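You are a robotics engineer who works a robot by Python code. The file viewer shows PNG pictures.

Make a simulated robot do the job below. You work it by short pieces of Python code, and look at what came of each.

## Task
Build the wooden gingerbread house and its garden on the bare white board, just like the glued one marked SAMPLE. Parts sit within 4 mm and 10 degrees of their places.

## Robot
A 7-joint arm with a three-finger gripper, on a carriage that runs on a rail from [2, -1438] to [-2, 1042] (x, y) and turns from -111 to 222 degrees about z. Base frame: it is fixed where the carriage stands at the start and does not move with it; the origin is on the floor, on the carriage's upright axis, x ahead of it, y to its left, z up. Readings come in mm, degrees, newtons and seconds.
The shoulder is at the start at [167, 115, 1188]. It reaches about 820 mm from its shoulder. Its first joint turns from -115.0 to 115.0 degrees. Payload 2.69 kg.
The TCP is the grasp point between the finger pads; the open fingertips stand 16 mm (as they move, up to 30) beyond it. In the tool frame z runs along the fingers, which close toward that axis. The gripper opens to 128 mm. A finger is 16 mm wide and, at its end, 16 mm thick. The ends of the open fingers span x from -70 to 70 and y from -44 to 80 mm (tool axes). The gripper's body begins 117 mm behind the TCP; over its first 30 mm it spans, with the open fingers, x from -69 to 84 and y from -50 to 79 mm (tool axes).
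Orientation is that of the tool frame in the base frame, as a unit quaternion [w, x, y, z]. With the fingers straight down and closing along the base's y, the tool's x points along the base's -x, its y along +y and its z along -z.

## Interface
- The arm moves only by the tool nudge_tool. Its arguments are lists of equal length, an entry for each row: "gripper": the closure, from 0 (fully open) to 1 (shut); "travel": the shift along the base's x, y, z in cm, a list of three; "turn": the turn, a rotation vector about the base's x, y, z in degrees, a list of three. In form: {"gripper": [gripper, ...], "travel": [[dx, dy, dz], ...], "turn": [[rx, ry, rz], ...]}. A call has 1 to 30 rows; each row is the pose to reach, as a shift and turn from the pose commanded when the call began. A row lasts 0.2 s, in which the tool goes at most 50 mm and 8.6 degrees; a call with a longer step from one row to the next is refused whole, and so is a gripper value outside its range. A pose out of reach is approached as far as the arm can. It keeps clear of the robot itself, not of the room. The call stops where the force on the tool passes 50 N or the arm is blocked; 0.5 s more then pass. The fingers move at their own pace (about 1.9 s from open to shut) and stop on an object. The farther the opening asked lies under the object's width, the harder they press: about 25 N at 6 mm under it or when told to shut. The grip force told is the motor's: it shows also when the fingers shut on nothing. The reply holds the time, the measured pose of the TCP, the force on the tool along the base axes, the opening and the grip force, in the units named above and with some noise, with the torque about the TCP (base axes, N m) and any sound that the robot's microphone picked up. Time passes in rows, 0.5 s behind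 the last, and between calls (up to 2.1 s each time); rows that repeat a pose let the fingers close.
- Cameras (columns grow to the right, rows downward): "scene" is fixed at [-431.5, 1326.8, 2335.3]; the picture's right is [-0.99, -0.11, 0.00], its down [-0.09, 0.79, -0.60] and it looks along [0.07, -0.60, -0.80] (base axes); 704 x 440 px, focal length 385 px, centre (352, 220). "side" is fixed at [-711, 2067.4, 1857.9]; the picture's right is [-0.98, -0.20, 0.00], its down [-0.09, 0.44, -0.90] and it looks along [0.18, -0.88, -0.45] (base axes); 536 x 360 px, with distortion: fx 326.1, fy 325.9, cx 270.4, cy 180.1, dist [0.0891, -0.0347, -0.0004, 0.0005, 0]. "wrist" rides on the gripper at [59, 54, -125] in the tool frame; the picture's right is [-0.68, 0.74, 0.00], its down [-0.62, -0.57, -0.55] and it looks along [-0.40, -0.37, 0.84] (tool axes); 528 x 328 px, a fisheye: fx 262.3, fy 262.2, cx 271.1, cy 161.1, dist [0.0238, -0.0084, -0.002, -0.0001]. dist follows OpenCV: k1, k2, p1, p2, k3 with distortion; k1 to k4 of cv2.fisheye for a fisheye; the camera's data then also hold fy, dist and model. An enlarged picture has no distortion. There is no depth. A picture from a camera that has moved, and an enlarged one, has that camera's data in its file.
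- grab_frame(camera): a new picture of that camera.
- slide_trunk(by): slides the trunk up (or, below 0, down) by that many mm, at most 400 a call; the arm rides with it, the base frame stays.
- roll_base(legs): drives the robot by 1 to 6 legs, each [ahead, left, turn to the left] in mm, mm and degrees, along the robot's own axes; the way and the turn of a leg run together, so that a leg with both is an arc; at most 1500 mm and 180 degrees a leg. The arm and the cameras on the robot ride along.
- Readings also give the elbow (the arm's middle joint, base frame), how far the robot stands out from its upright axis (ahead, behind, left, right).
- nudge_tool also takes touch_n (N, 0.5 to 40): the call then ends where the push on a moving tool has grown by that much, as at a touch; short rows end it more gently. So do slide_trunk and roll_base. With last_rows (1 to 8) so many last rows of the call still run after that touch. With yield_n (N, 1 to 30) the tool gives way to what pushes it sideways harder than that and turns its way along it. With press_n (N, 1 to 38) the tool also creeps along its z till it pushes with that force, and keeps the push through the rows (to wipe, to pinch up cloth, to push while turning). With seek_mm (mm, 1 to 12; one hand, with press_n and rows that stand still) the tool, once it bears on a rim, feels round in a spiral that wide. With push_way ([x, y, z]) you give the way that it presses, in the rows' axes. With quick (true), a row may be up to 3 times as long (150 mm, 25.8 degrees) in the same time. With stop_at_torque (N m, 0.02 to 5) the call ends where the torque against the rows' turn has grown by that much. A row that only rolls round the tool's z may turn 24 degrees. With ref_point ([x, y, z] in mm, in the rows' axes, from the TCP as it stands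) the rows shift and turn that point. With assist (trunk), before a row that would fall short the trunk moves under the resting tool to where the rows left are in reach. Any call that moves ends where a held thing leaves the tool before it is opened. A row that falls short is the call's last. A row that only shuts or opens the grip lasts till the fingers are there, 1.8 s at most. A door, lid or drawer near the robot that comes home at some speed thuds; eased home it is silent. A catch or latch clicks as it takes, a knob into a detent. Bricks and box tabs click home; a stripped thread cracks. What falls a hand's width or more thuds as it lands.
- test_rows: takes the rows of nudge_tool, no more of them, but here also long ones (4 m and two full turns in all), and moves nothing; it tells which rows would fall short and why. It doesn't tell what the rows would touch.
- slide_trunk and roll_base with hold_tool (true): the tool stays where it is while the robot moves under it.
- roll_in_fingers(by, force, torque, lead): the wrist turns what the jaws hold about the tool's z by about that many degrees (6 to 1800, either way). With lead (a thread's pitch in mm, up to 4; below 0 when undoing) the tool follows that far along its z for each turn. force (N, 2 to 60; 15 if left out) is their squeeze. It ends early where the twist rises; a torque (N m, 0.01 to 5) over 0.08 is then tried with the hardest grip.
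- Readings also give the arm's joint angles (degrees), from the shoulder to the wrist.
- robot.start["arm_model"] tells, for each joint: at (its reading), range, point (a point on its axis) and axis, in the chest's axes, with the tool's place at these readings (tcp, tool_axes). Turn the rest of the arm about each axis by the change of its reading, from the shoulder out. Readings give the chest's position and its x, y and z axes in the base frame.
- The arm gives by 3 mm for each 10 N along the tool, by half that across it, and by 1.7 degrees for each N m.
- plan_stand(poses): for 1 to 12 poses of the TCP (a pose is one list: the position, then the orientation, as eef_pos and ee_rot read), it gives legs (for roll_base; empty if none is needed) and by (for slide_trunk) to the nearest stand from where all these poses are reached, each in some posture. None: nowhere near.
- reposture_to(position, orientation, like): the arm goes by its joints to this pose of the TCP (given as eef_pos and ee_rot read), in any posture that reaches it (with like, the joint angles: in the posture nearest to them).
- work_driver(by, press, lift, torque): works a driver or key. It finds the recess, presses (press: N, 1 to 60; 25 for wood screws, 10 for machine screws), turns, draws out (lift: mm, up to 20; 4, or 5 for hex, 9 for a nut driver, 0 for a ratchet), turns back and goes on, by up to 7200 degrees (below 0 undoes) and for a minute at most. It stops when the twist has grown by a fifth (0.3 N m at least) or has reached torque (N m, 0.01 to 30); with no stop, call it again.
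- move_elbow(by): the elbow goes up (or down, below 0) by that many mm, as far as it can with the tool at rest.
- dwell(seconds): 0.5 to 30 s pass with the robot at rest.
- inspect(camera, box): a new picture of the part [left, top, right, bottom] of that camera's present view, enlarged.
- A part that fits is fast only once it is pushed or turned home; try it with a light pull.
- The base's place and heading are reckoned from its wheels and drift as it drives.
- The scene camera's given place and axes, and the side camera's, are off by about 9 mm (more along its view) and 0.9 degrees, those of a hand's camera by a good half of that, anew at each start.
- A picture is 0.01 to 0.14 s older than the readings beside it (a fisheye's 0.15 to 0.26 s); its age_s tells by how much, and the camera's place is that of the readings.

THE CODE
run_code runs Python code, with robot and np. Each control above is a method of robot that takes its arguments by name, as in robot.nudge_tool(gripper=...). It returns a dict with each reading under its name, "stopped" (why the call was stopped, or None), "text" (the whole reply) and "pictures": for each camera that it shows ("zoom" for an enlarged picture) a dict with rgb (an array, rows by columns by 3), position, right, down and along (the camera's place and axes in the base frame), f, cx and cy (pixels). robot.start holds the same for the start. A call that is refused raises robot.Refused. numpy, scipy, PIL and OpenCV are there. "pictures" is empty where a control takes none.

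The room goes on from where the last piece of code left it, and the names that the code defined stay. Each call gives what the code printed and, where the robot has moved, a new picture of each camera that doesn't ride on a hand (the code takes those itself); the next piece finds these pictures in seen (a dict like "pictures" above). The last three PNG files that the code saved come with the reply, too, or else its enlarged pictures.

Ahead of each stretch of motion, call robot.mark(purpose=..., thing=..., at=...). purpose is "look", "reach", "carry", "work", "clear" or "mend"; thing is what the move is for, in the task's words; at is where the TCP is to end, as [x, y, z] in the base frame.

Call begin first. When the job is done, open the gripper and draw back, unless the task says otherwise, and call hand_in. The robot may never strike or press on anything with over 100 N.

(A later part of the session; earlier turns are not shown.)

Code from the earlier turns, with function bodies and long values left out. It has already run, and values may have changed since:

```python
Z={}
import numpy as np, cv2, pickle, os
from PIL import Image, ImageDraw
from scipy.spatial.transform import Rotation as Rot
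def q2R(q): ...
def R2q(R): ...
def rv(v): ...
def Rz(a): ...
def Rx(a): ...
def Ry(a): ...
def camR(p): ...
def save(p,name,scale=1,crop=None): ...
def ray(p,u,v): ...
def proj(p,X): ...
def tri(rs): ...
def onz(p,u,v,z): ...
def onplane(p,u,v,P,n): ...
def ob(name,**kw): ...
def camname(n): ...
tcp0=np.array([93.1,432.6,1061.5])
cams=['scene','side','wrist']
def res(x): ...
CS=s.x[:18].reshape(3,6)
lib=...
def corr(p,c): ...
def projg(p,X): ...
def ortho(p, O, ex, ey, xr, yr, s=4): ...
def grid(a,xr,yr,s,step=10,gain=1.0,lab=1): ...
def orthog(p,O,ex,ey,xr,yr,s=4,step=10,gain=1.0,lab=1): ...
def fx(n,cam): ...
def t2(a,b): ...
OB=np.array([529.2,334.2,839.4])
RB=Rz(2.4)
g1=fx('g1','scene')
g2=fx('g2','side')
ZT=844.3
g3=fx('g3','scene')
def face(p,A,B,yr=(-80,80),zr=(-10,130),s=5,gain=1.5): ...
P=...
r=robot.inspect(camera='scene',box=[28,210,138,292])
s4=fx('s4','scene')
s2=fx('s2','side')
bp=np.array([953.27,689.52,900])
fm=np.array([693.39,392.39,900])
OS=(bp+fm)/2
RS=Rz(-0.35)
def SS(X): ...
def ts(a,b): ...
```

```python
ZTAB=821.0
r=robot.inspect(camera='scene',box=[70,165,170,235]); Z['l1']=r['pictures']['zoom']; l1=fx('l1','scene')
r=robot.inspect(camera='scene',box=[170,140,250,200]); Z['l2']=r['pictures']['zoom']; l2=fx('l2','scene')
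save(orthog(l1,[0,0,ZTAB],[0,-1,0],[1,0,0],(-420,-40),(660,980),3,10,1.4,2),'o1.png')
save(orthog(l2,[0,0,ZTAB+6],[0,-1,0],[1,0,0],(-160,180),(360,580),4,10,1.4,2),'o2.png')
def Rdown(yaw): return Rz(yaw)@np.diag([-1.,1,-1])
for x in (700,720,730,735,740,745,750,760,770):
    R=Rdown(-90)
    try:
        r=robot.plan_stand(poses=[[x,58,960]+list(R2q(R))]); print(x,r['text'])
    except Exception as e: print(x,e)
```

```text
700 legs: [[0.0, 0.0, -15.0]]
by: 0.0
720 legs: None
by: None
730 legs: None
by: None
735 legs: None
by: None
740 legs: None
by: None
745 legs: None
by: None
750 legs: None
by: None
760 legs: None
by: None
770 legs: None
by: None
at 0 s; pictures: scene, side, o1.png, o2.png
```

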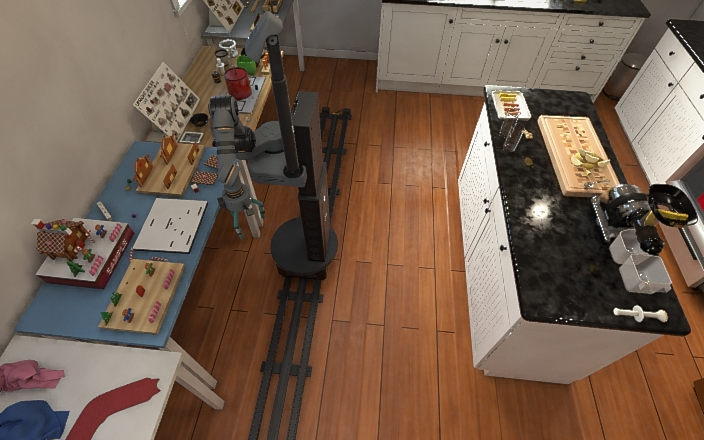

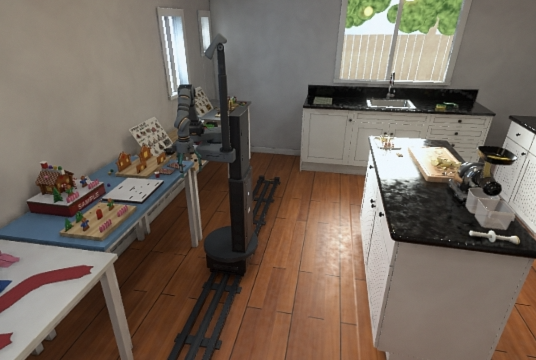

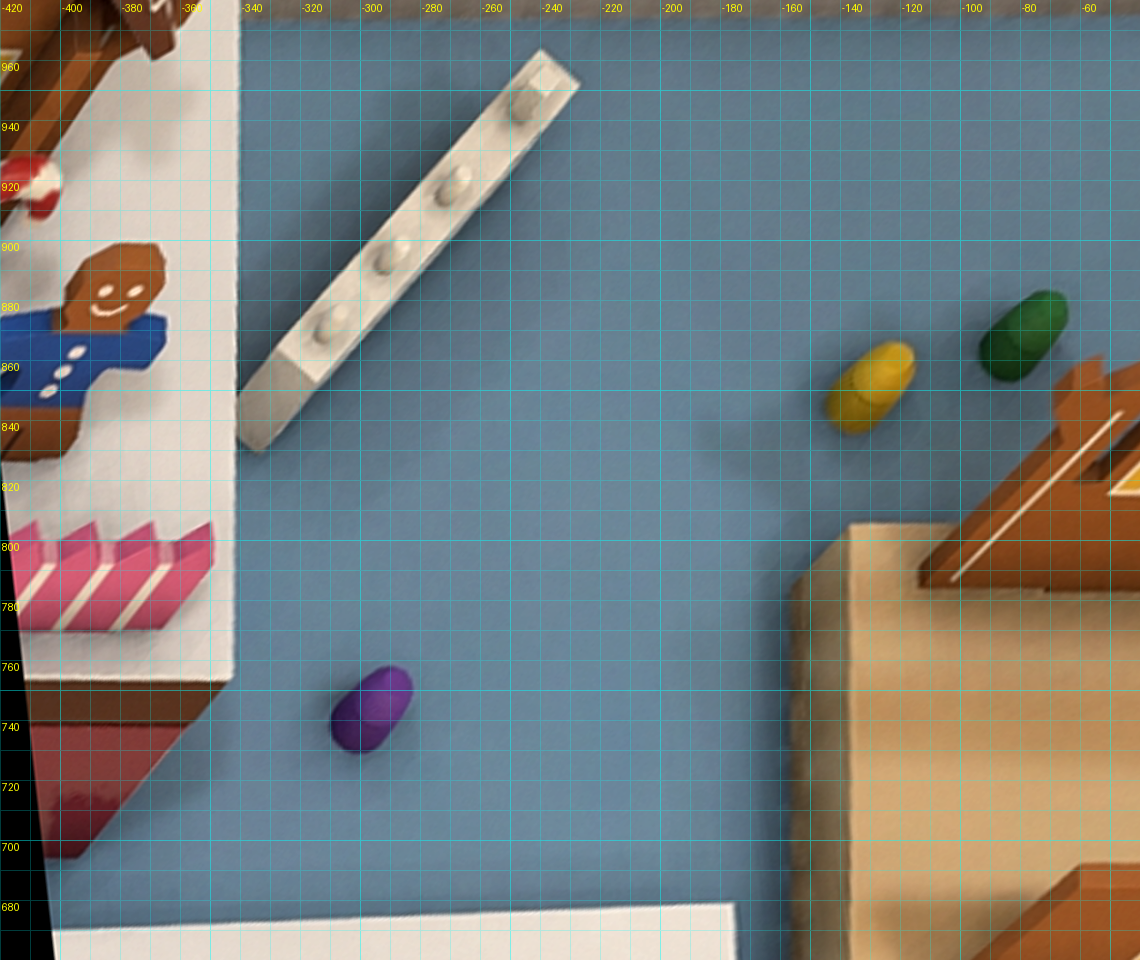

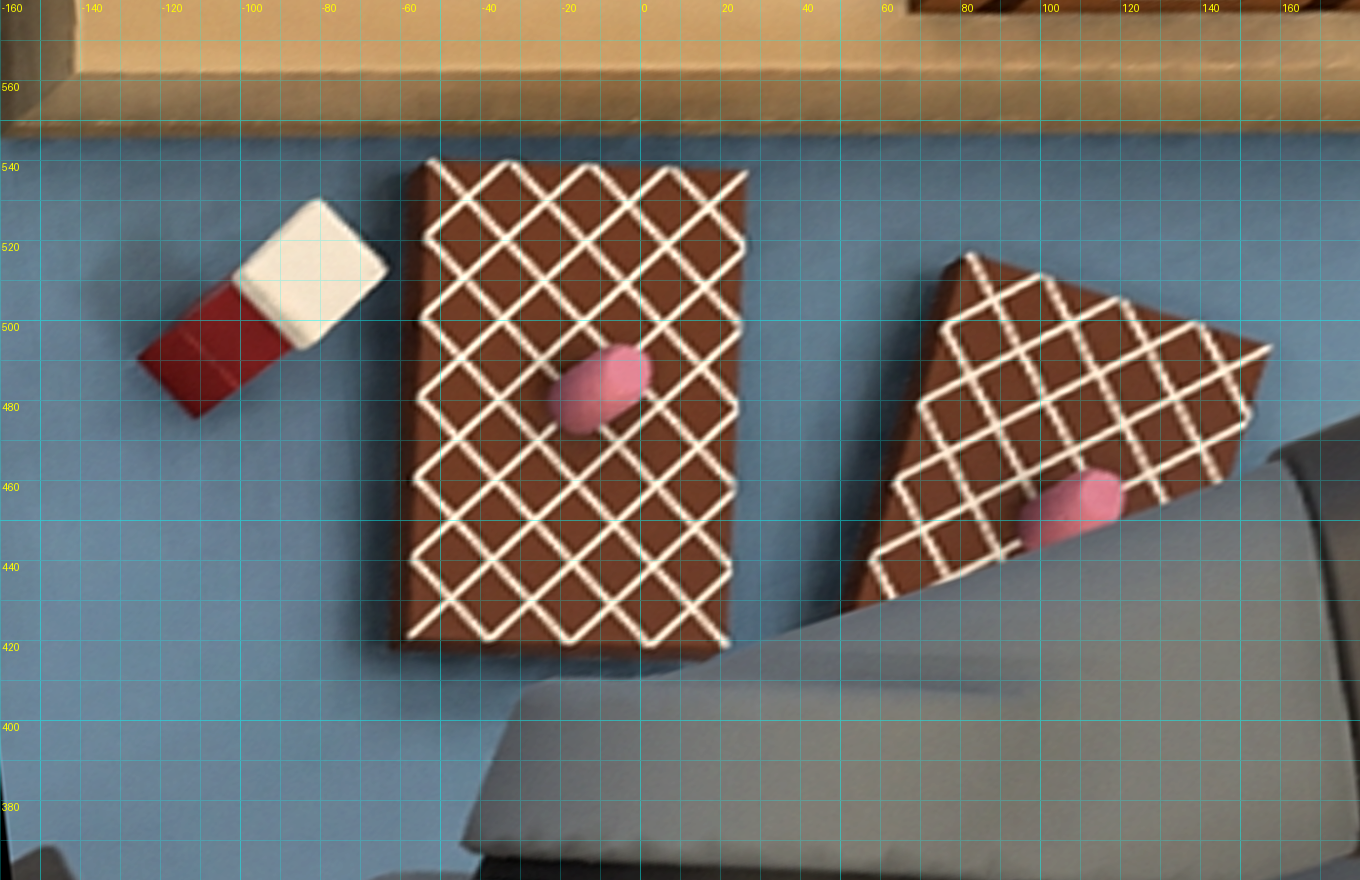

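```python
AM=robot.start['arm_model']
lib = r'''
def Rdown(yaw): return Rz(yaw)@np.diag([-1.,1,-1])
_AT=np.array(AM['at']); _PT=np.array(AM['point']); _AX=np.array(AM['axis']); _AX/=np.linalg.norm(_AX,axis=1)[:,None]; _RG=np.array(AM['range'])
def fk(q,full=False):
    R=np.eye(3); t=np.zeros(3); pts=[]; axs=[]
    for i in range(7):
        pts.append(R@_PT[i]+t); axs.append(R@_AX[i])
        Ri=rv(_AX[i]*(q[i]-_AT[i])); t=t+R@(_PT[i]-Ri@_PT[i]); R=R@Ri
    p=R@np.array(AM['tcp'])+t; Rt=R@np.array(AM['tool_axes']).T
    return (p,Rt,np.array(pts),np.array(axs)) if full else (p,Rt)
'''
open('lib3.py','w').write(lib); exec(lib)
print(fk(np.zeros(7),True))
p0=np.array([93.1,432.6,1061.5]); R0=Rdown(0)
def test_to(p,R,p0=p0,R0=R0):
    return robot.test_rows(gripper=[0],travel=[list((np.array(p)-p0)/10)],turn=[list(Rot.from_matrix(R@R0.T).as_rotvec(degrees=True))])
for x in (700,710,720,730,740,750):
    r=test_to([x,0,950],Rdown(-90)); print(x,r['text'])
```

```text
(array([216.95,  -0.02, 800.3 ]), array([[ 1.,  0.,  0.],
       [-0.,  1.,  0.],
       [-0., -0.,  1.]]), array([[  60.  ,    0.  , -100.  ],
       [ 216.95,    0.  ,  -20.  ],
       [ 216.95,    0.  ,    0.  ],
       [ 252.08,   -0.06,  287.17],
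       [ 216.93,    0.  ,  361.74],
       [ 216.96,   -0.01,  520.3 ],
       [ 216.97,   -0.01,  590.3 ]]), array([[ 0.  ,  0.  , -1.  ],
       [ 0.  ,  0.  , -1.  ],
       [ 0.  ,  1.  ,  0.  ],
       [ 0.  ,  1.  ,  0.  ],
       [ 0.  ,  0.  ,  1.  ],
       [ 0.  ,  0.87,  0.5 ],
       [ 0.  ,  0.  ,  1.  ]]))
700 every row is in reach
710 every row is in reach
720 every row is in reach
730 every row is in reach
740 every row is in reach
750 would fall short: row 1 (row 1: the arm is stretched; short by 9.0 mm and 1.0 degrees; no clear posture reaches the last pose from here; it does with the tool turned by [11.0, -11.0, 0.0] degrees about the base axes; with assist the robot looks for a place from which the rows are in reach)
at 0 s; pictures: scene, side
```

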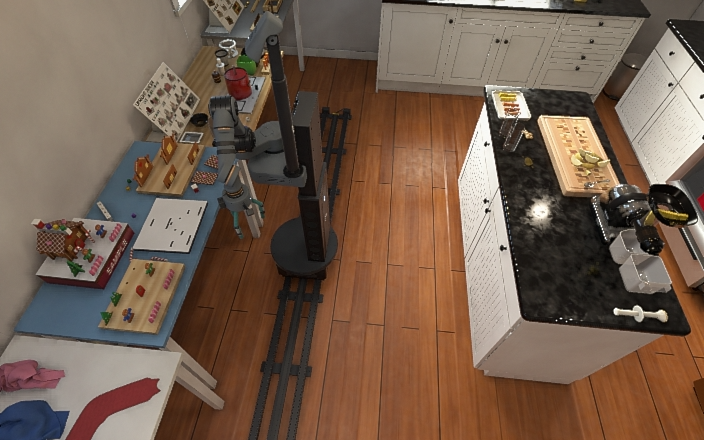

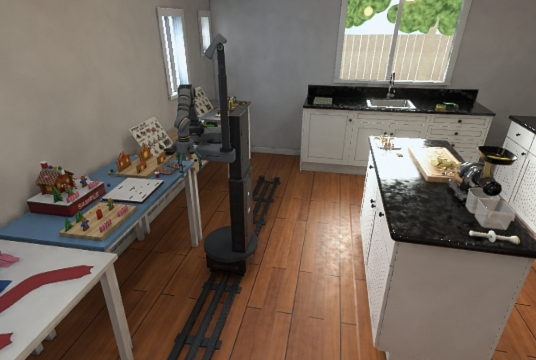

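```python
r=robot.inspect(camera='scene',box=[90,240,200,340]); Z['t4']=r['pictures']['zoom']; t4=fx('t4','scene'); t1=fx('t1','scene'); tt2=fx('t2','scene'); t3=fx('t3','side')
ZG=846.0
G={}
for nm,p,a,b in [('green',t1,(587,527),(638,412)),('fence1',t1,(808,714),(914,466)),('door',tt2,(782,248),(830,146)),('treeA',tt2,(401,383),(493,202)),('blue',tt2,(611,617),(672,487)),('fence2',tt2,(934,623),(1052,349)),('treeB',tt2,(270,656),(371,455))]:
    A=onz(p,a[0]/1.8,a[1]/1.8,ZG);B=onz(p,b[0]/1.8,b[1]/1.8,ZG); G[nm]=(A,B); print(nm,(A+B)/2,np.linalg.norm(A-B))
ims=[]
for nm,p in [('door',tt2),('treeA',tt2),('treeB',tt2),('blue',tt2),('fence2',tt2)]:
    c=(G[nm][0]+G[nm][1])/2
    w=42 if nm=='fence2' else 32
    ims.append(np.vstack([orthog(q,c,[0,-1,0],[0,0,1],(-w,w),(-8,80),4.5,10,1.8) for q in (p,t3)]))
save(np.hstack(ims),'o1.png')
bw=fx('b_w','wrist')
save(np.hstack([orthog(q,[0,0,826],[0,-1,0],[1,0,0],(-600,-440),(340,720),3,10,1.5,2) for q in (t1,bw)]),'o2.png')
print('table edge',onz(fx('b_sc','scene'),1335/2,177/2,821),onz(fx('b_sc','scene'),1053/2,879/2,821))
```

```text
green [502.88 601.42 846.  ] 39.560043749299695
fence1 [412.79 632.12 846.  ] 83.05759604071878
door [501.79 702.22 846.  ] 32.71042748386039
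treeA [591.7  741.98 846.  ] 56.75082356035302
blue [501.56 811.38 846.  ] 38.41575545474394
fence2 [411.79 781.59 846.  ] 82.22059478004103
treeB [590.15 821.73 846.  ] 59.311773459445966
table edge [350.07 182.98 821.  ] [350.72 484.46 821.  ]
at 0 s; pictures: o1.png, o2.png
```

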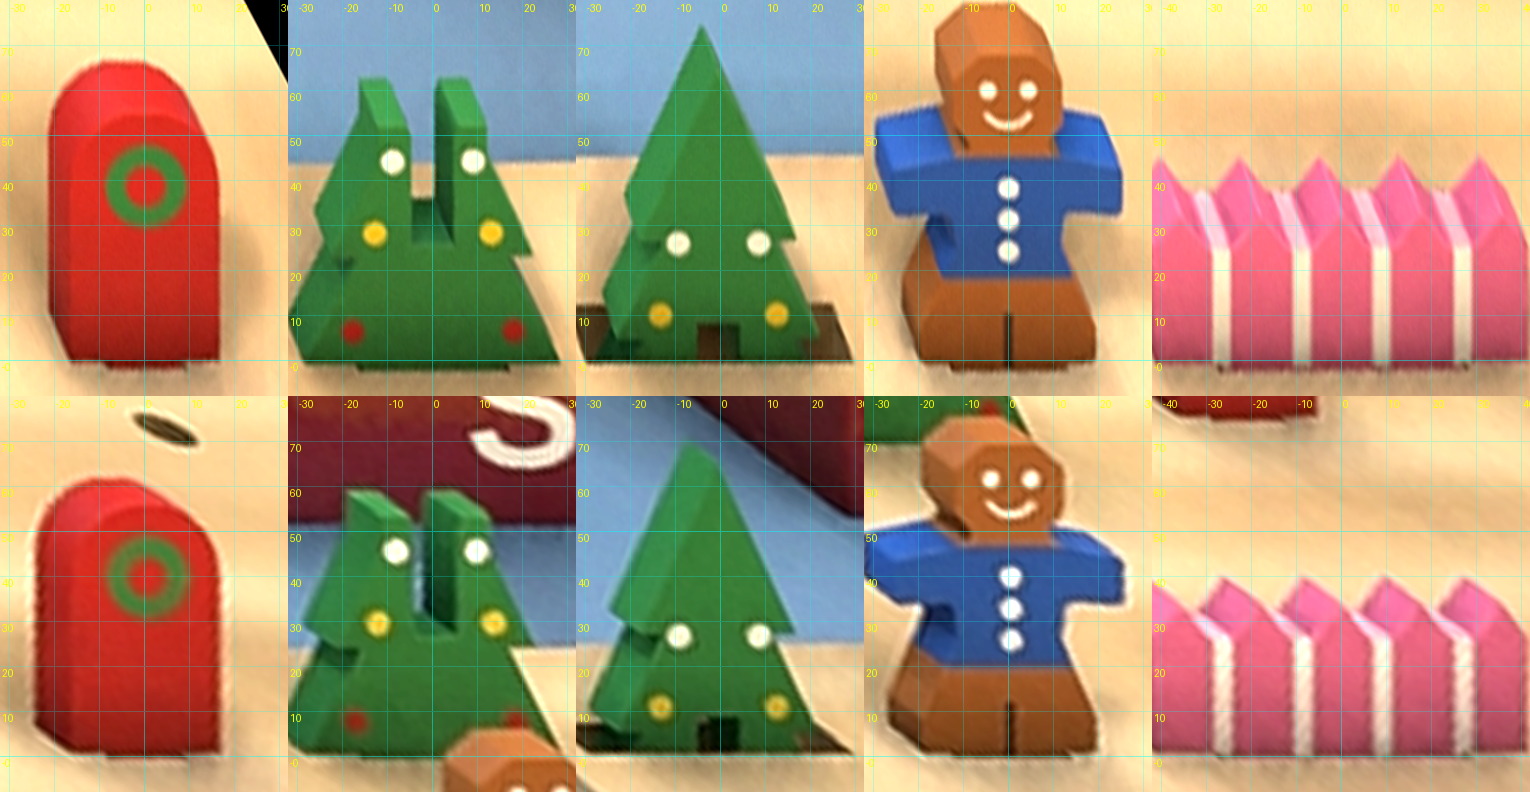

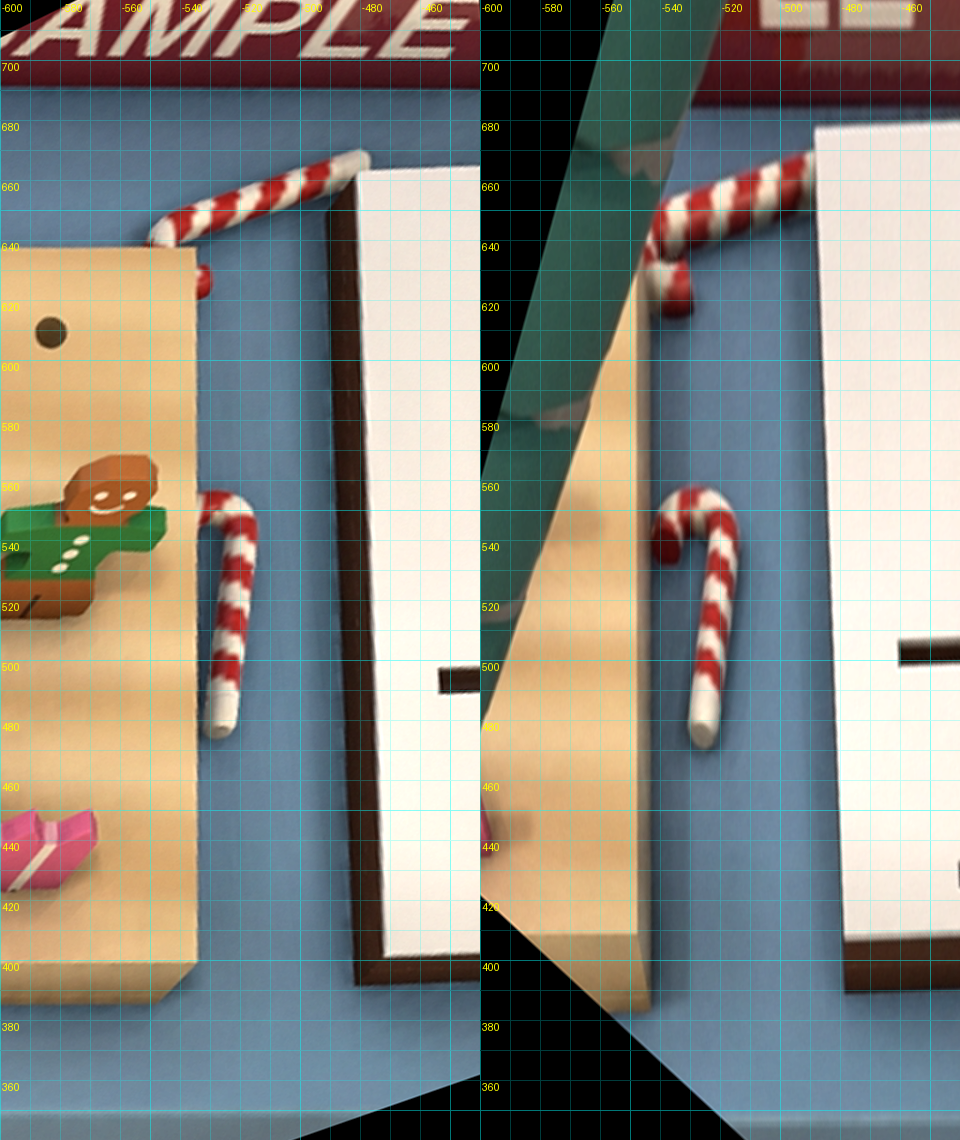

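```python
hsi=fx('h_si','side'); hsc=fx('h_sc','scene')
er=np.array([-0.866,-0.5,0])
a=orthog(hsi,tcp0,er,[0,0,1],(0,110),(-30,150),5,10,2.2); b=orthog(hsc,tcp0,er,[0,0,1],(0,110),(-30,150),5,10,2.0)
c=orthog(hsi,tcp0+[0,76,0],[-1,0,0],[0,0,1],(-30,30),(-30,150),5,10,2.2)
save(np.hstack([a,b,c]),'o1.png')
```

```text
at 0 s; pictures: o1.png
```

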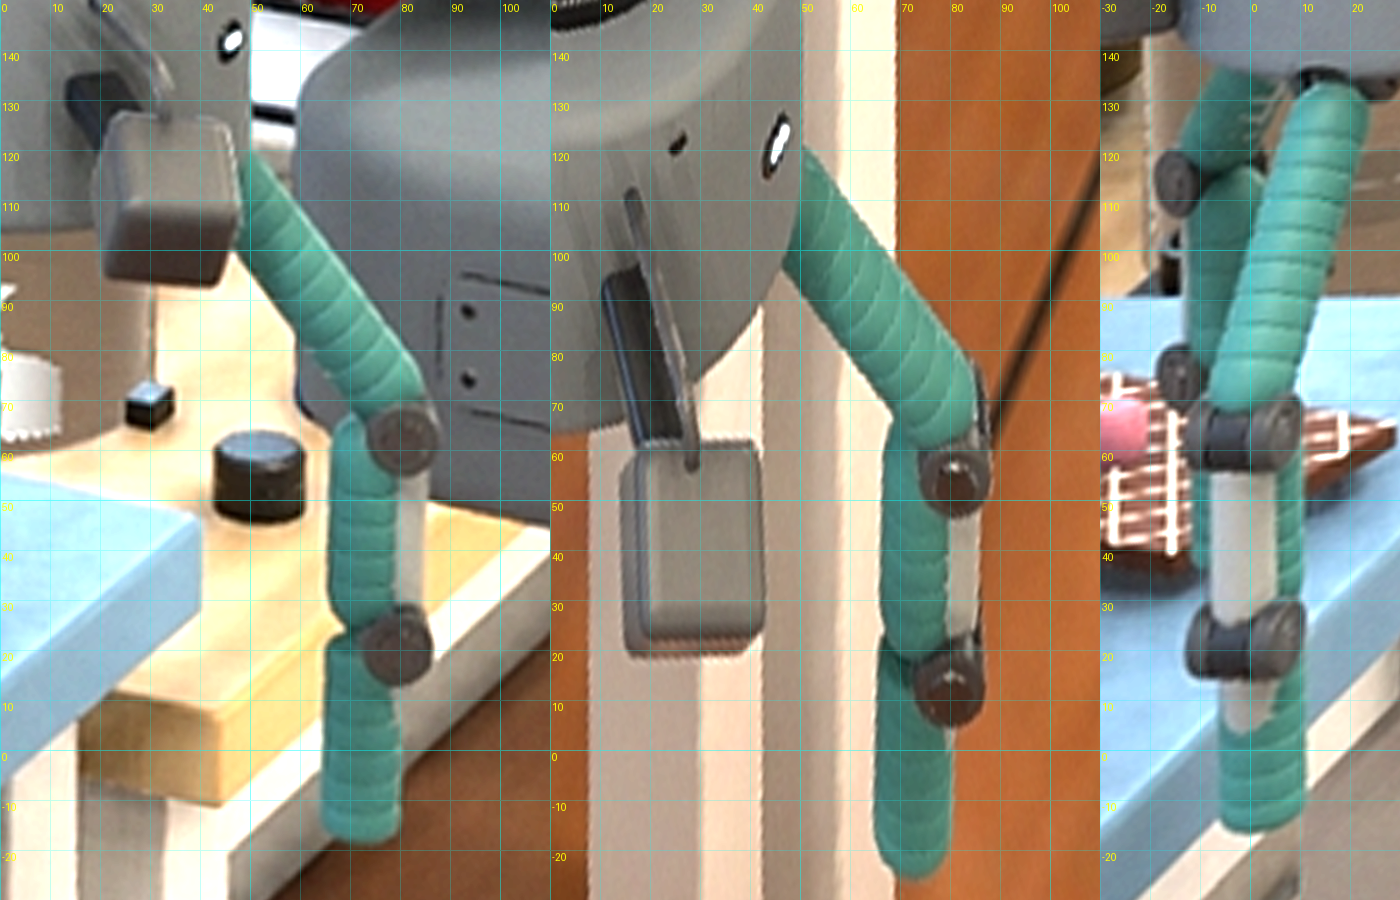

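```python
lib = r'''
class St: pass
S=St(); S.stand=0; S.g=0.0; S.last=None; S.log=[]
SH={}
def setcmd(r): S.P=np.array(r['eef_pos'],float); S.R=q2R(r['ee_rot'])
def rvd(R): return Rot.from_matrix(R).as_rotvec(degrees=True)
def show(r):
    S.last=r; S.log.append({k:v for k,v in r.items() if k!='pictures'})
    P=np.array(r['eef_pos']); R=q2R(r['ee_rot'])
    print('t',r['time'],'P',P,'dP',P-S.P,'dR',rvd(R@S.R.T),'F',r['ft_force'],'T',r['wrist_torque'],'w',r['width'],'gf',r['grip_force'],'q',r['joint angles'],'stop',r['stopped'])
    std=('time','eef_pos','ee_rot','ft_force','wrist_torque','width','grip_force','joint angles','elbow','trunk travel','robot x','stands out','chest')
    for l in r['text'].split('\n'):
        if l.strip() and not l.startswith(std): print('   >>',l)
def g_of(w): return float(np.clip(1-w/128.,0,1))
def path(wps,v=200.,w=35.,blend=25.,minrows=2,P0=None,R0=None,g0=None):
    # wps: list of (P,R,g); smooth, with rounded corners; v mm/s and w deg/s are peak speeds
    from scipy.ndimage import gaussian_filter1d
    P=[S.P if P0 is None else P0]; R=[S.R if R0 is None else R0]; Gs=[S.g if g0 is None else g0]
    for a in wps:
        P.append(np.array(a[0],float) if a[0] is not None else P[-1]); R.append(a[1] if len(a)>1 and a[1] is not None else R[-1]); Gs.append(a[2] if len(a)>2 and a[2] is not None else Gs[-1])
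    pts=[]
    for i in range(len(P)-1):
        d=rvd(R[i+1]@R[i].T); vi=wps[i][3] if len(wps[i])>3 else v
        T=max(np.linalg.norm(P[i+1]-P[i])/vi,np.linalg.norm(d)/w,abs(Gs[i+1]-Gs[i])*1.9,0.02); n=max(2,int(T/0.01))
        for k in range(n):
            f=k/n; pts.append(np.r_[P[i]+f*(P[i+1]-P[i]),Rot.from_matrix(rv(d*f)@R[i]).as_quat(),Gs[i]+f*(Gs[i+1]-Gs[i])])
    pts.append(np.r_[P[-1],Rot.from_matrix(R[-1]).as_quat(),Gs[-1]]); pts=np.array(pts)
    for i in range(1,len(pts)):
        if pts[i,3:7]@pts[i-1,3:7]<0: pts[i,3:7]*=-1
    m=int(blend); pad=np.r_[np.repeat(pts[:1],m,0),pts,np.repeat(pts[-1:],m,0)]
    k=np.hanning(2*m+1); k/=k.sum(); sm=np.stack([np.convolve(np.r_[np.repeat(pad[:1,j],m),pad[:,j],np.repeat(pad[-1:,j],m)],k,'valid') for j in range(8)],1)
    a=int(m*0.4); sm=sm[a:len(sm)-a]; sm[-1]=pts[-1]
    n=max(minrows,int(np.ceil((len(sm)-1)/20))); idx=np.round(np.linspace(0,len(sm)-1,n+1)).astype(int)[1:]
    return [(sm[i,:3],Rot.from_quat(sm[i,3:7]).as_matrix(),float(np.clip(sm[i,7],0,1))) for i in idx]
def rows(pp,P0=None,R0=None):
    P0=S.P if P0 is None else P0; R0=S.R if R0 is None else R0
    return dict(gripper=[round(p[2],4) for p in pp],travel=[[float(x) for x in (p[0]-P0)/10] for p in pp],turn=[[float(x) for x in rvd(p[1]@R0.T)] for p in pp])
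def test(pp):
    if len(pp)>30: pp=[pp[i] for i in np.round(np.linspace(0,len(pp)-1,30)).astype(int)]
    t=robot.test_rows(**rows(pp))['text']; return t
def run(pp,check=True,**kw):
    if check:
        t=test(pp)
        if not t.startswith('every row is in reach'): raise RuntimeError(t)
    while pp:
        k=len(pp) if len(pp)<=30 else (len(pp)+1)//2 if len(pp)<=60 else 30
        part,pp=pp[:k],pp[k:]
        r=robot.nudge_tool(**rows(part),**kw)
        S.P,S.R,S.g=part[-1][0].copy(),part[-1][1].copy(),part[-1][2]
        show(r)
        if r['stopped']:
            setcmd(r); return r
    return r
def go(wps,v=200.,w=35.,blend=25,**kw): return run(path(wps,v,w,blend),**kw)
def shot(name,box=None,cam='wrist'):
    r=robot.grab_frame(camera=cam) if box is None else robot.inspect(camera=cam,box=[int(round(b)) for b in box])
    p=dict(r['pictures'][cam if box is None else 'zoom']); p['cam']=cam; p['stand']=S.stand; p['pose']=len(S.log)-1
    p['P']=np.array(S.last['eef_pos'],float); p['R']=q2R(S.last['ee_rot']); p['Pc']=S.P.copy(); p['Rc']=S.R.copy(); p['w']=S.last['width']
    SH[name]=p; return p
def mark(purpose,thing,at): robot.mark(purpose=purpose,thing=thing,at=[round(float(x),1) for x in at])
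'''
open('lib4.py','w').write(lib); exec(lib)
setcmd(robot.start); show(robot.start)
shot('start')
RN=Rdown(90); RF=Rdown(-90)
mark('reach','door',[510,702,900])
r=robot.roll_base(legs=[[0,570,0]]); S.stand=1; setcmd(r); show(r); print(r['text'])
p=shot('a0'); print(p['position'],p['R'].T@(p['position']-p['P']))
save(p,'w.png',2)
```

```text
t 0.0 P [  93.1  432.6 1061.5] dP [0. 0. 0.] dR [0. 0. 0.] F [0.2, -0.5, 0.3] T [0.01, -0.01, 0.01] w 128.1 gf 0.1 q [-47.2, -55.7, 19.0, 111.8, -15.3, 57.5, 87.6] stop None
t 3.6 P [  94.6 1004.7 1061.9] dP [0. 0. 0.] dR [0. 0. 0.] F [-0.1, -0.7, 0.1] T [0.02, 0.0, 0.03] w 128.1 gf 0.0 q [-47.2, -55.7, 18.9, 111.8, -15.3, 57.5, 87.6] stop None
time: 3.6
eef_pos: [94.6, 1004.7, 1061.9]
ee_rot: [0.0, 0.002, 1.0, 0.0]
ft_force: [-0.1, -0.7, 0.1]
wrist_torque: [0.02, 0.0, 0.03]
width: 128.1
grip_force: 0.0
joint angles: [-47.2, -55.7, 18.9, 111.8, -15.3, 57.5, 87.6]
elbow: [137.0, 810.7, 1467.7]
trunk travel left (down, up): [-825.0, 165.0]
robot x, y, heading: [0.0, 571.0, -0.2]
stands out: [234.0, 218.0, 681.0, 2221.0]
chest position: [-2.4, 573.4, 1208.0]
chest axes: [[1.0, -0.0046, 0.0003], [0.0046, 1.0, -0.0005], [-0.0003, 0.0005, 1.0]]
[  33.2 1060.1 1187.6] [  61.62   55.15 -125.7 ]
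at 4 s; pictures: scene, side, w.png
```

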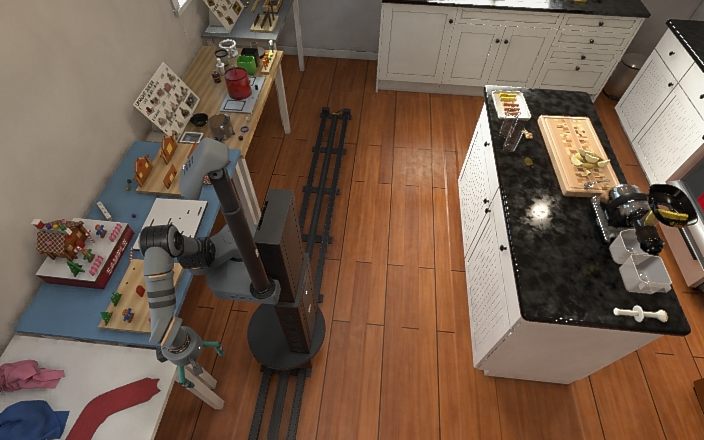

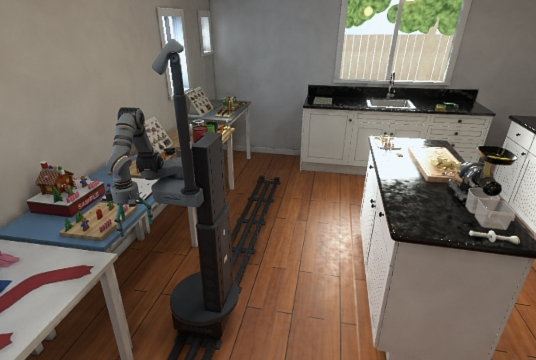

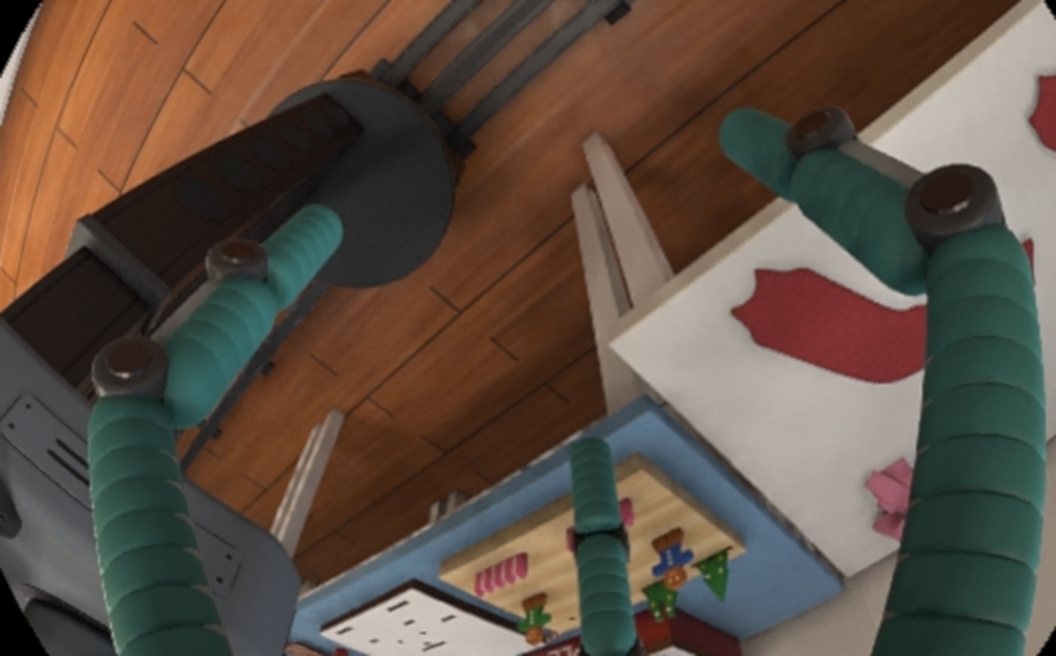

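```python
shot('a0z',[160,215,385,328]); shot('sc_roof',[180,145,240,195],'scene'); shot('sc_hand1',[150,320,240,400],'scene'); shot('si_hand1',[100,170,175,235],'side')
S.P=np.array([94.2,1004.4,1061.9]); S.R=Rdown(0.1)
pp=path([([330,830,1045],Rdown(55),g_of(70)),([509.8,702.2,965],RN,g_of(34))],v=200,w=35,blend=50)
print(len(pp),test(pp))
r=run(pp)
p=shot('a1'); save(p,'w.png',2)
p=shot('a1z',[170,60,370,260]); save(p,'wz.png',2)
```

```text
17 every row is in reach
t 7.9 P [510.6 701.1 965.3] dP [ 0.8 -1.1  0.3] dR [ 0.08  0.24 -0.32] F [0.4, -0.2, -0.3] T [0.02, -0.01, 0.0] w 34.3 gf 0.1 q [13.0, -42.2, 34.2, 114.4, -9.1, 36.6, -70.3] stop None
   >> joints allow a turn about the tool's z of: [260.0, -100.0]
at 8 s; pictures: scene, side, w.png, wz.png
```

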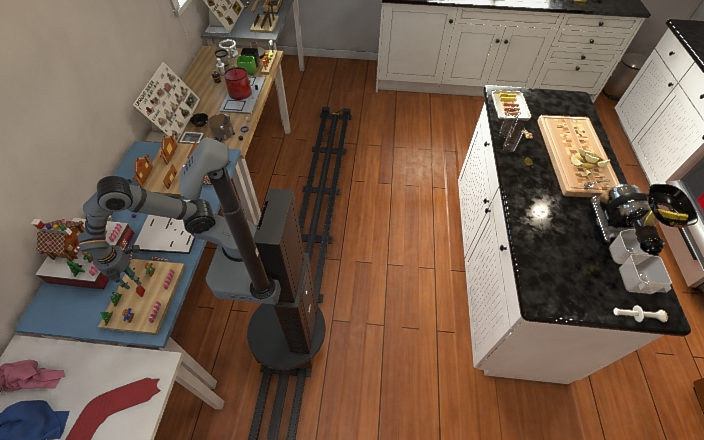

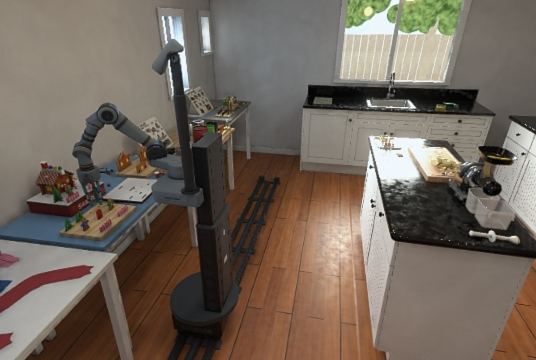

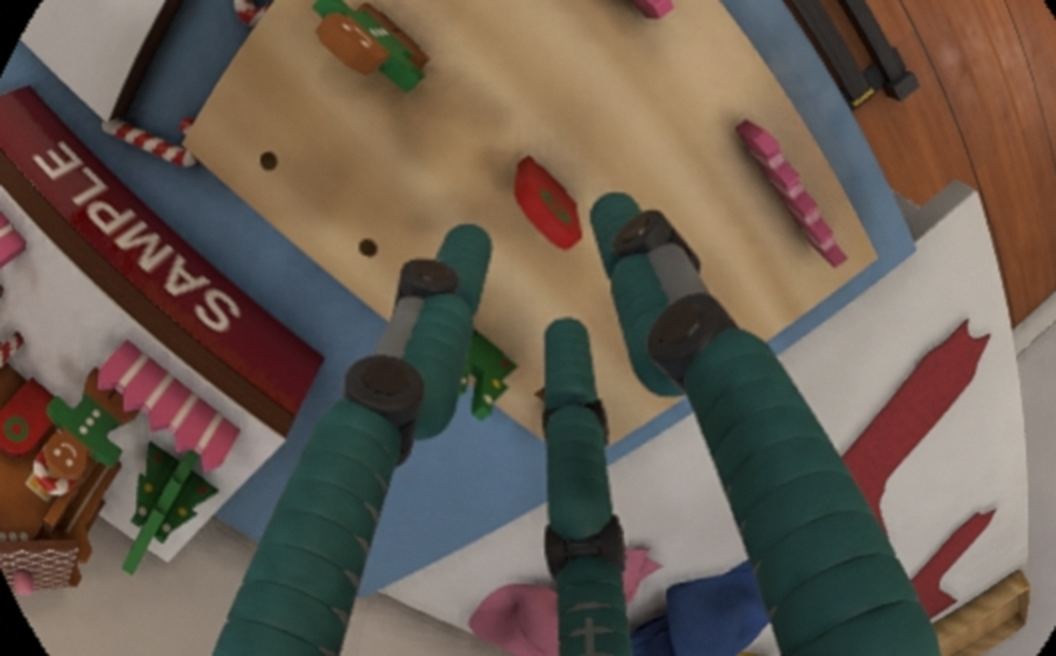

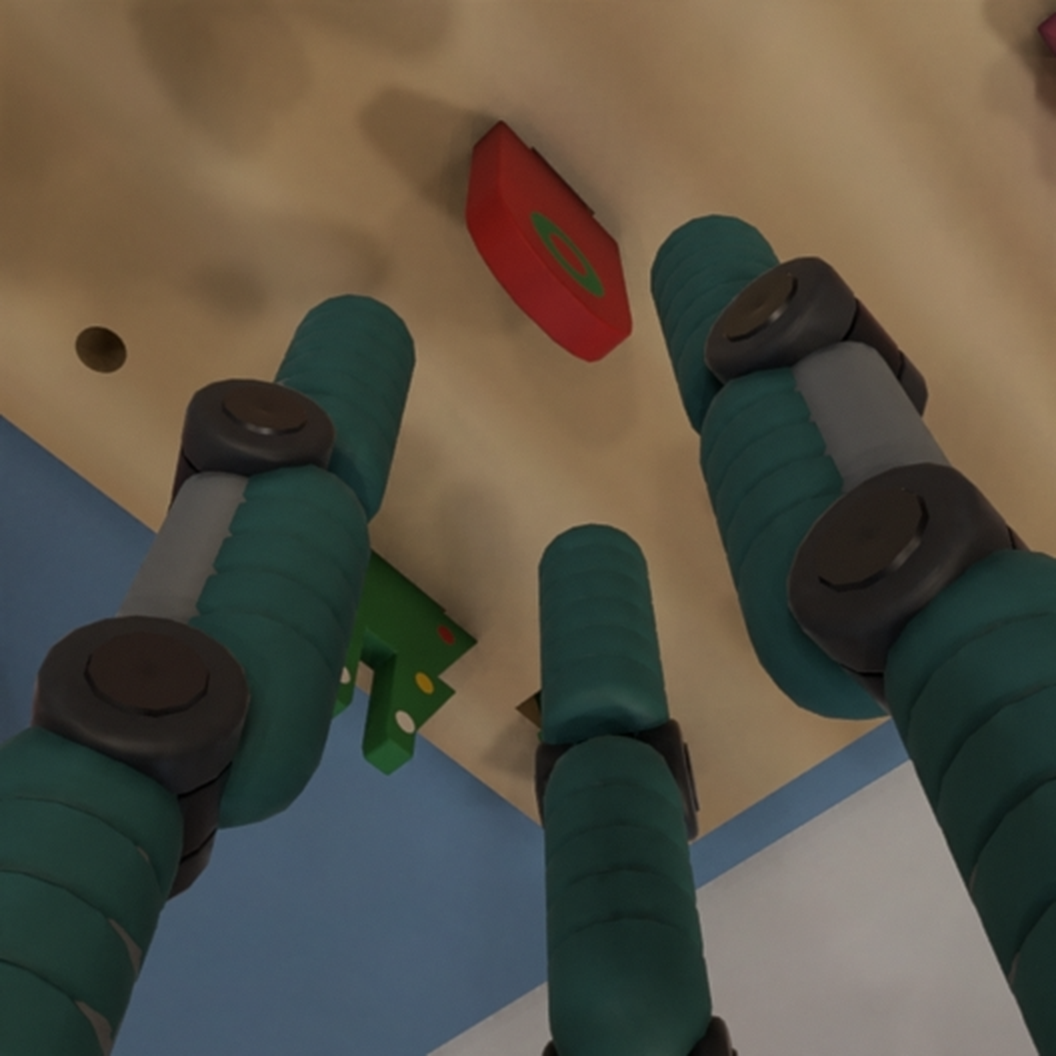

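```python
p=shot('a1L',[35,20,200,140]); save(p,'w1.png',2); print(p['f'],p['cx'],p['cy'])
p=shot('a1F',[205,70,335,200]); save(p,'w2.png',2)
shot('a1R',[350,40,470,160])
p=shot('sc_hand2',[95,250,175,315],'scene'); q=shot('si_hand2',[65,180,135,230],'side')
a=cv2.resize(p['rgb'],None,fx=1.6,fy=1.6,interpolation=cv2.INTER_CUBIC); save(p,'w3.png',2)
def fkb(r):
    p,R=fk(np.array(r['joint angles'])); return p,R
for r in S.log:
    p,R=fkb(r); print(p,np.array(r['eef_pos'])-p,rvd(q2R(r['ee_rot'])@R.T),r['chest position'])
for k in ['start','a0','a1']:
    p=SH[k]; print(p['R'].T@(p['position']-p['P']),(p['R'].T@camR(p)).T.round(4).tolist())
```

```text
452.2 653.4 477.8
[  93.8   432.89 -145.65] [  -0.7    -0.29 1207.15] [-0.08 -0.14  0.2 ] [1.2, -0.7, 1207.7]
[  93.75  433.14 -145.08] [   0.85  571.56 1206.98] [-0.06 -0.05 -0.14] [-2.4, 573.4, 1208.0]
[ 510.42  131.73 -242.91] [   0.18  569.37 1208.21] [ 0.02  0.03 -0.17] [-2.1, 573.0, 1208.0]
[  59.44   54.56 -127.83] [[-0.6762, 0.7368, -0.0011], [-0.617, -0.5671, -0.5457], [-0.4026, -0.3683, 0.838]]
[  61.62   55.15 -125.7 ] [[-0.6775, 0.7355, 0.0006], [-0.6149, -0.566, -0.5492], [-0.4036, -0.3725, 0.8357]]
[  59.04   55.2  -124.75] [[-0.6796, 0.7336, 0.001], [-0.6132, -0.5673, -0.5496], [-0.4027, -0.3741, 0.8354]]
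at 8 s; pictures: w1.png, w2.png, w3.png
```

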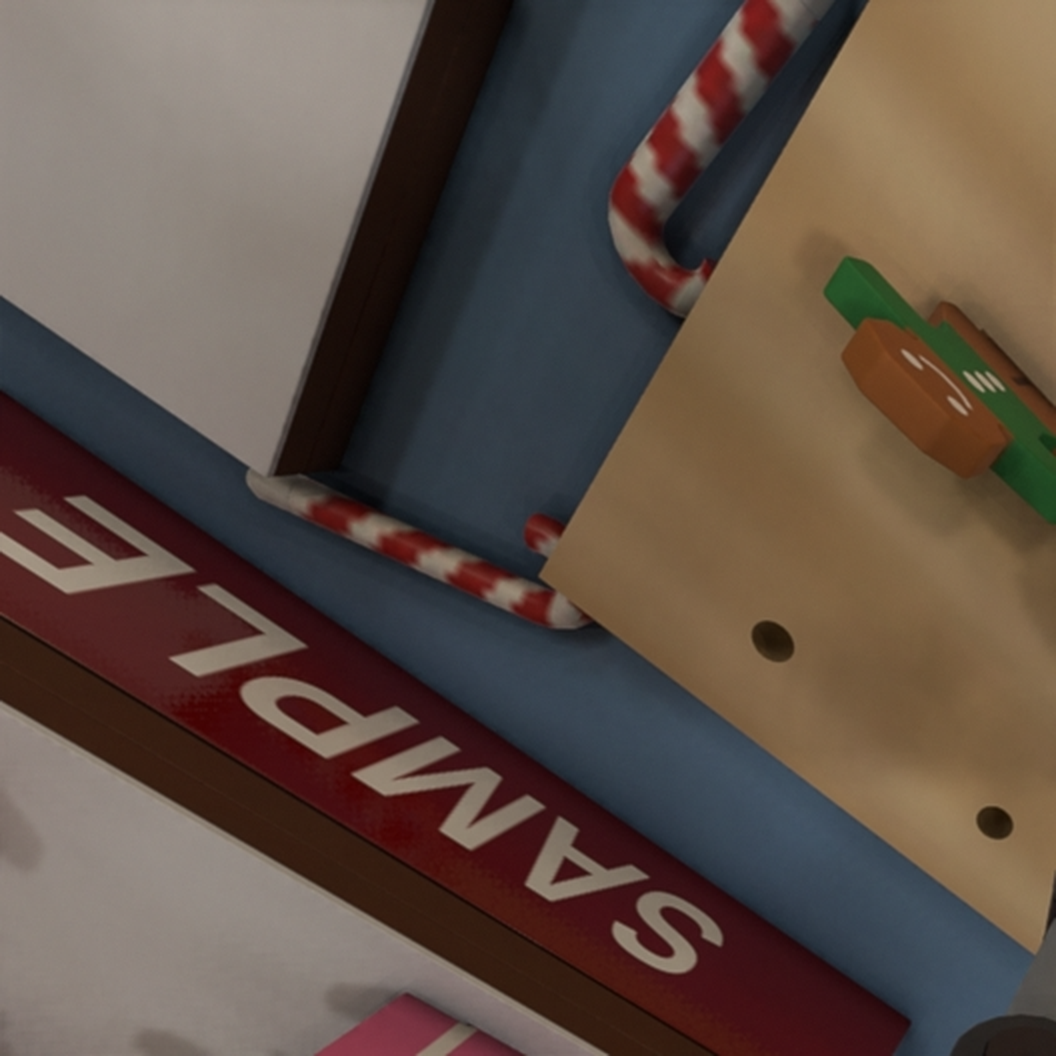

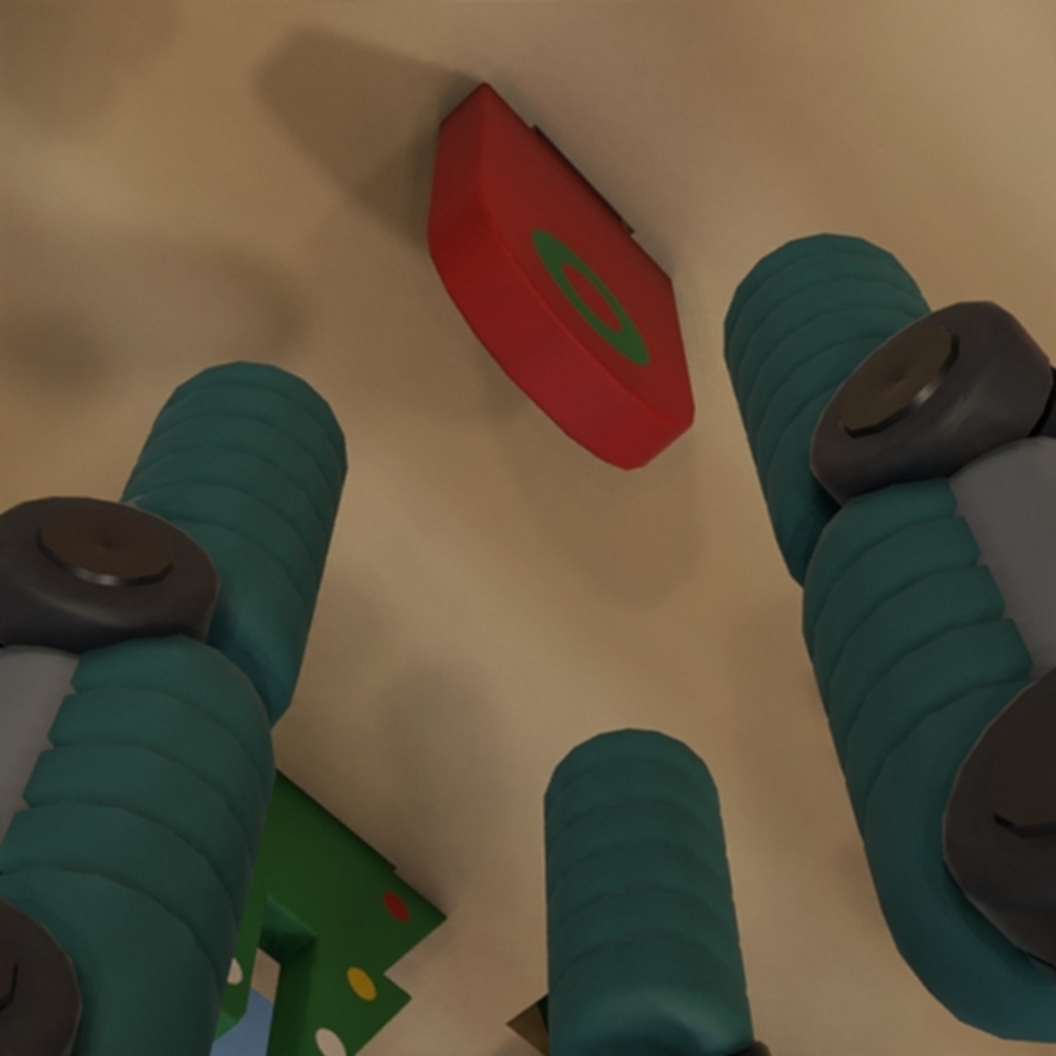

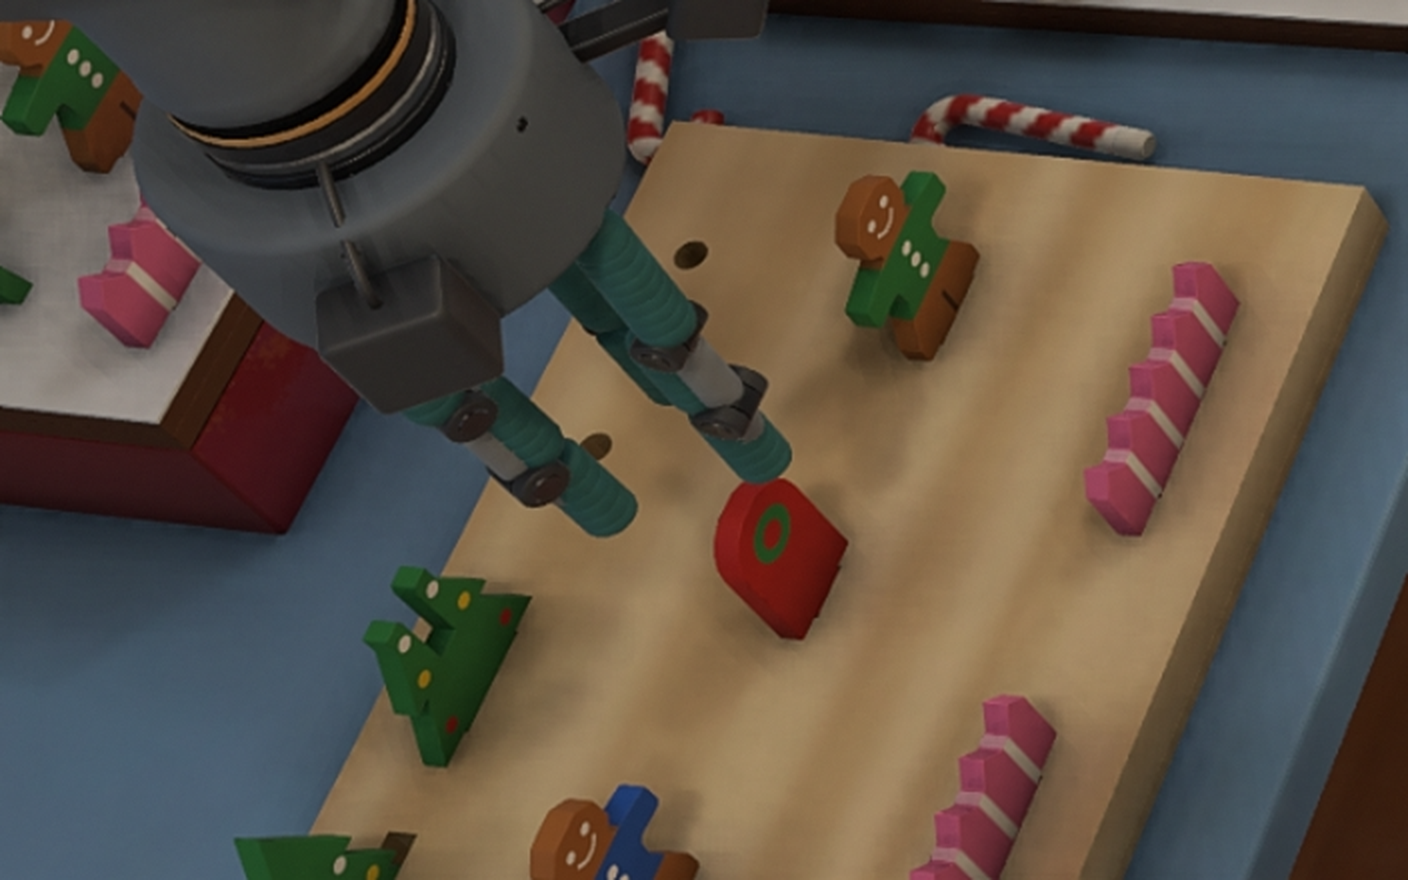

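```python
save(SH['a0z'],'w1.png',2); save(SH['si_hand2'],'w2.png',2); save(SH['a1R'],'w3.png',1)
print(SH['a0z']['f'],SH['a0z']['cx'],SH['a0z']['cy'])
```

```text
497.4 259.9 15.8
at 8 s; pictures: w1.png, w2.png, w3.png
```

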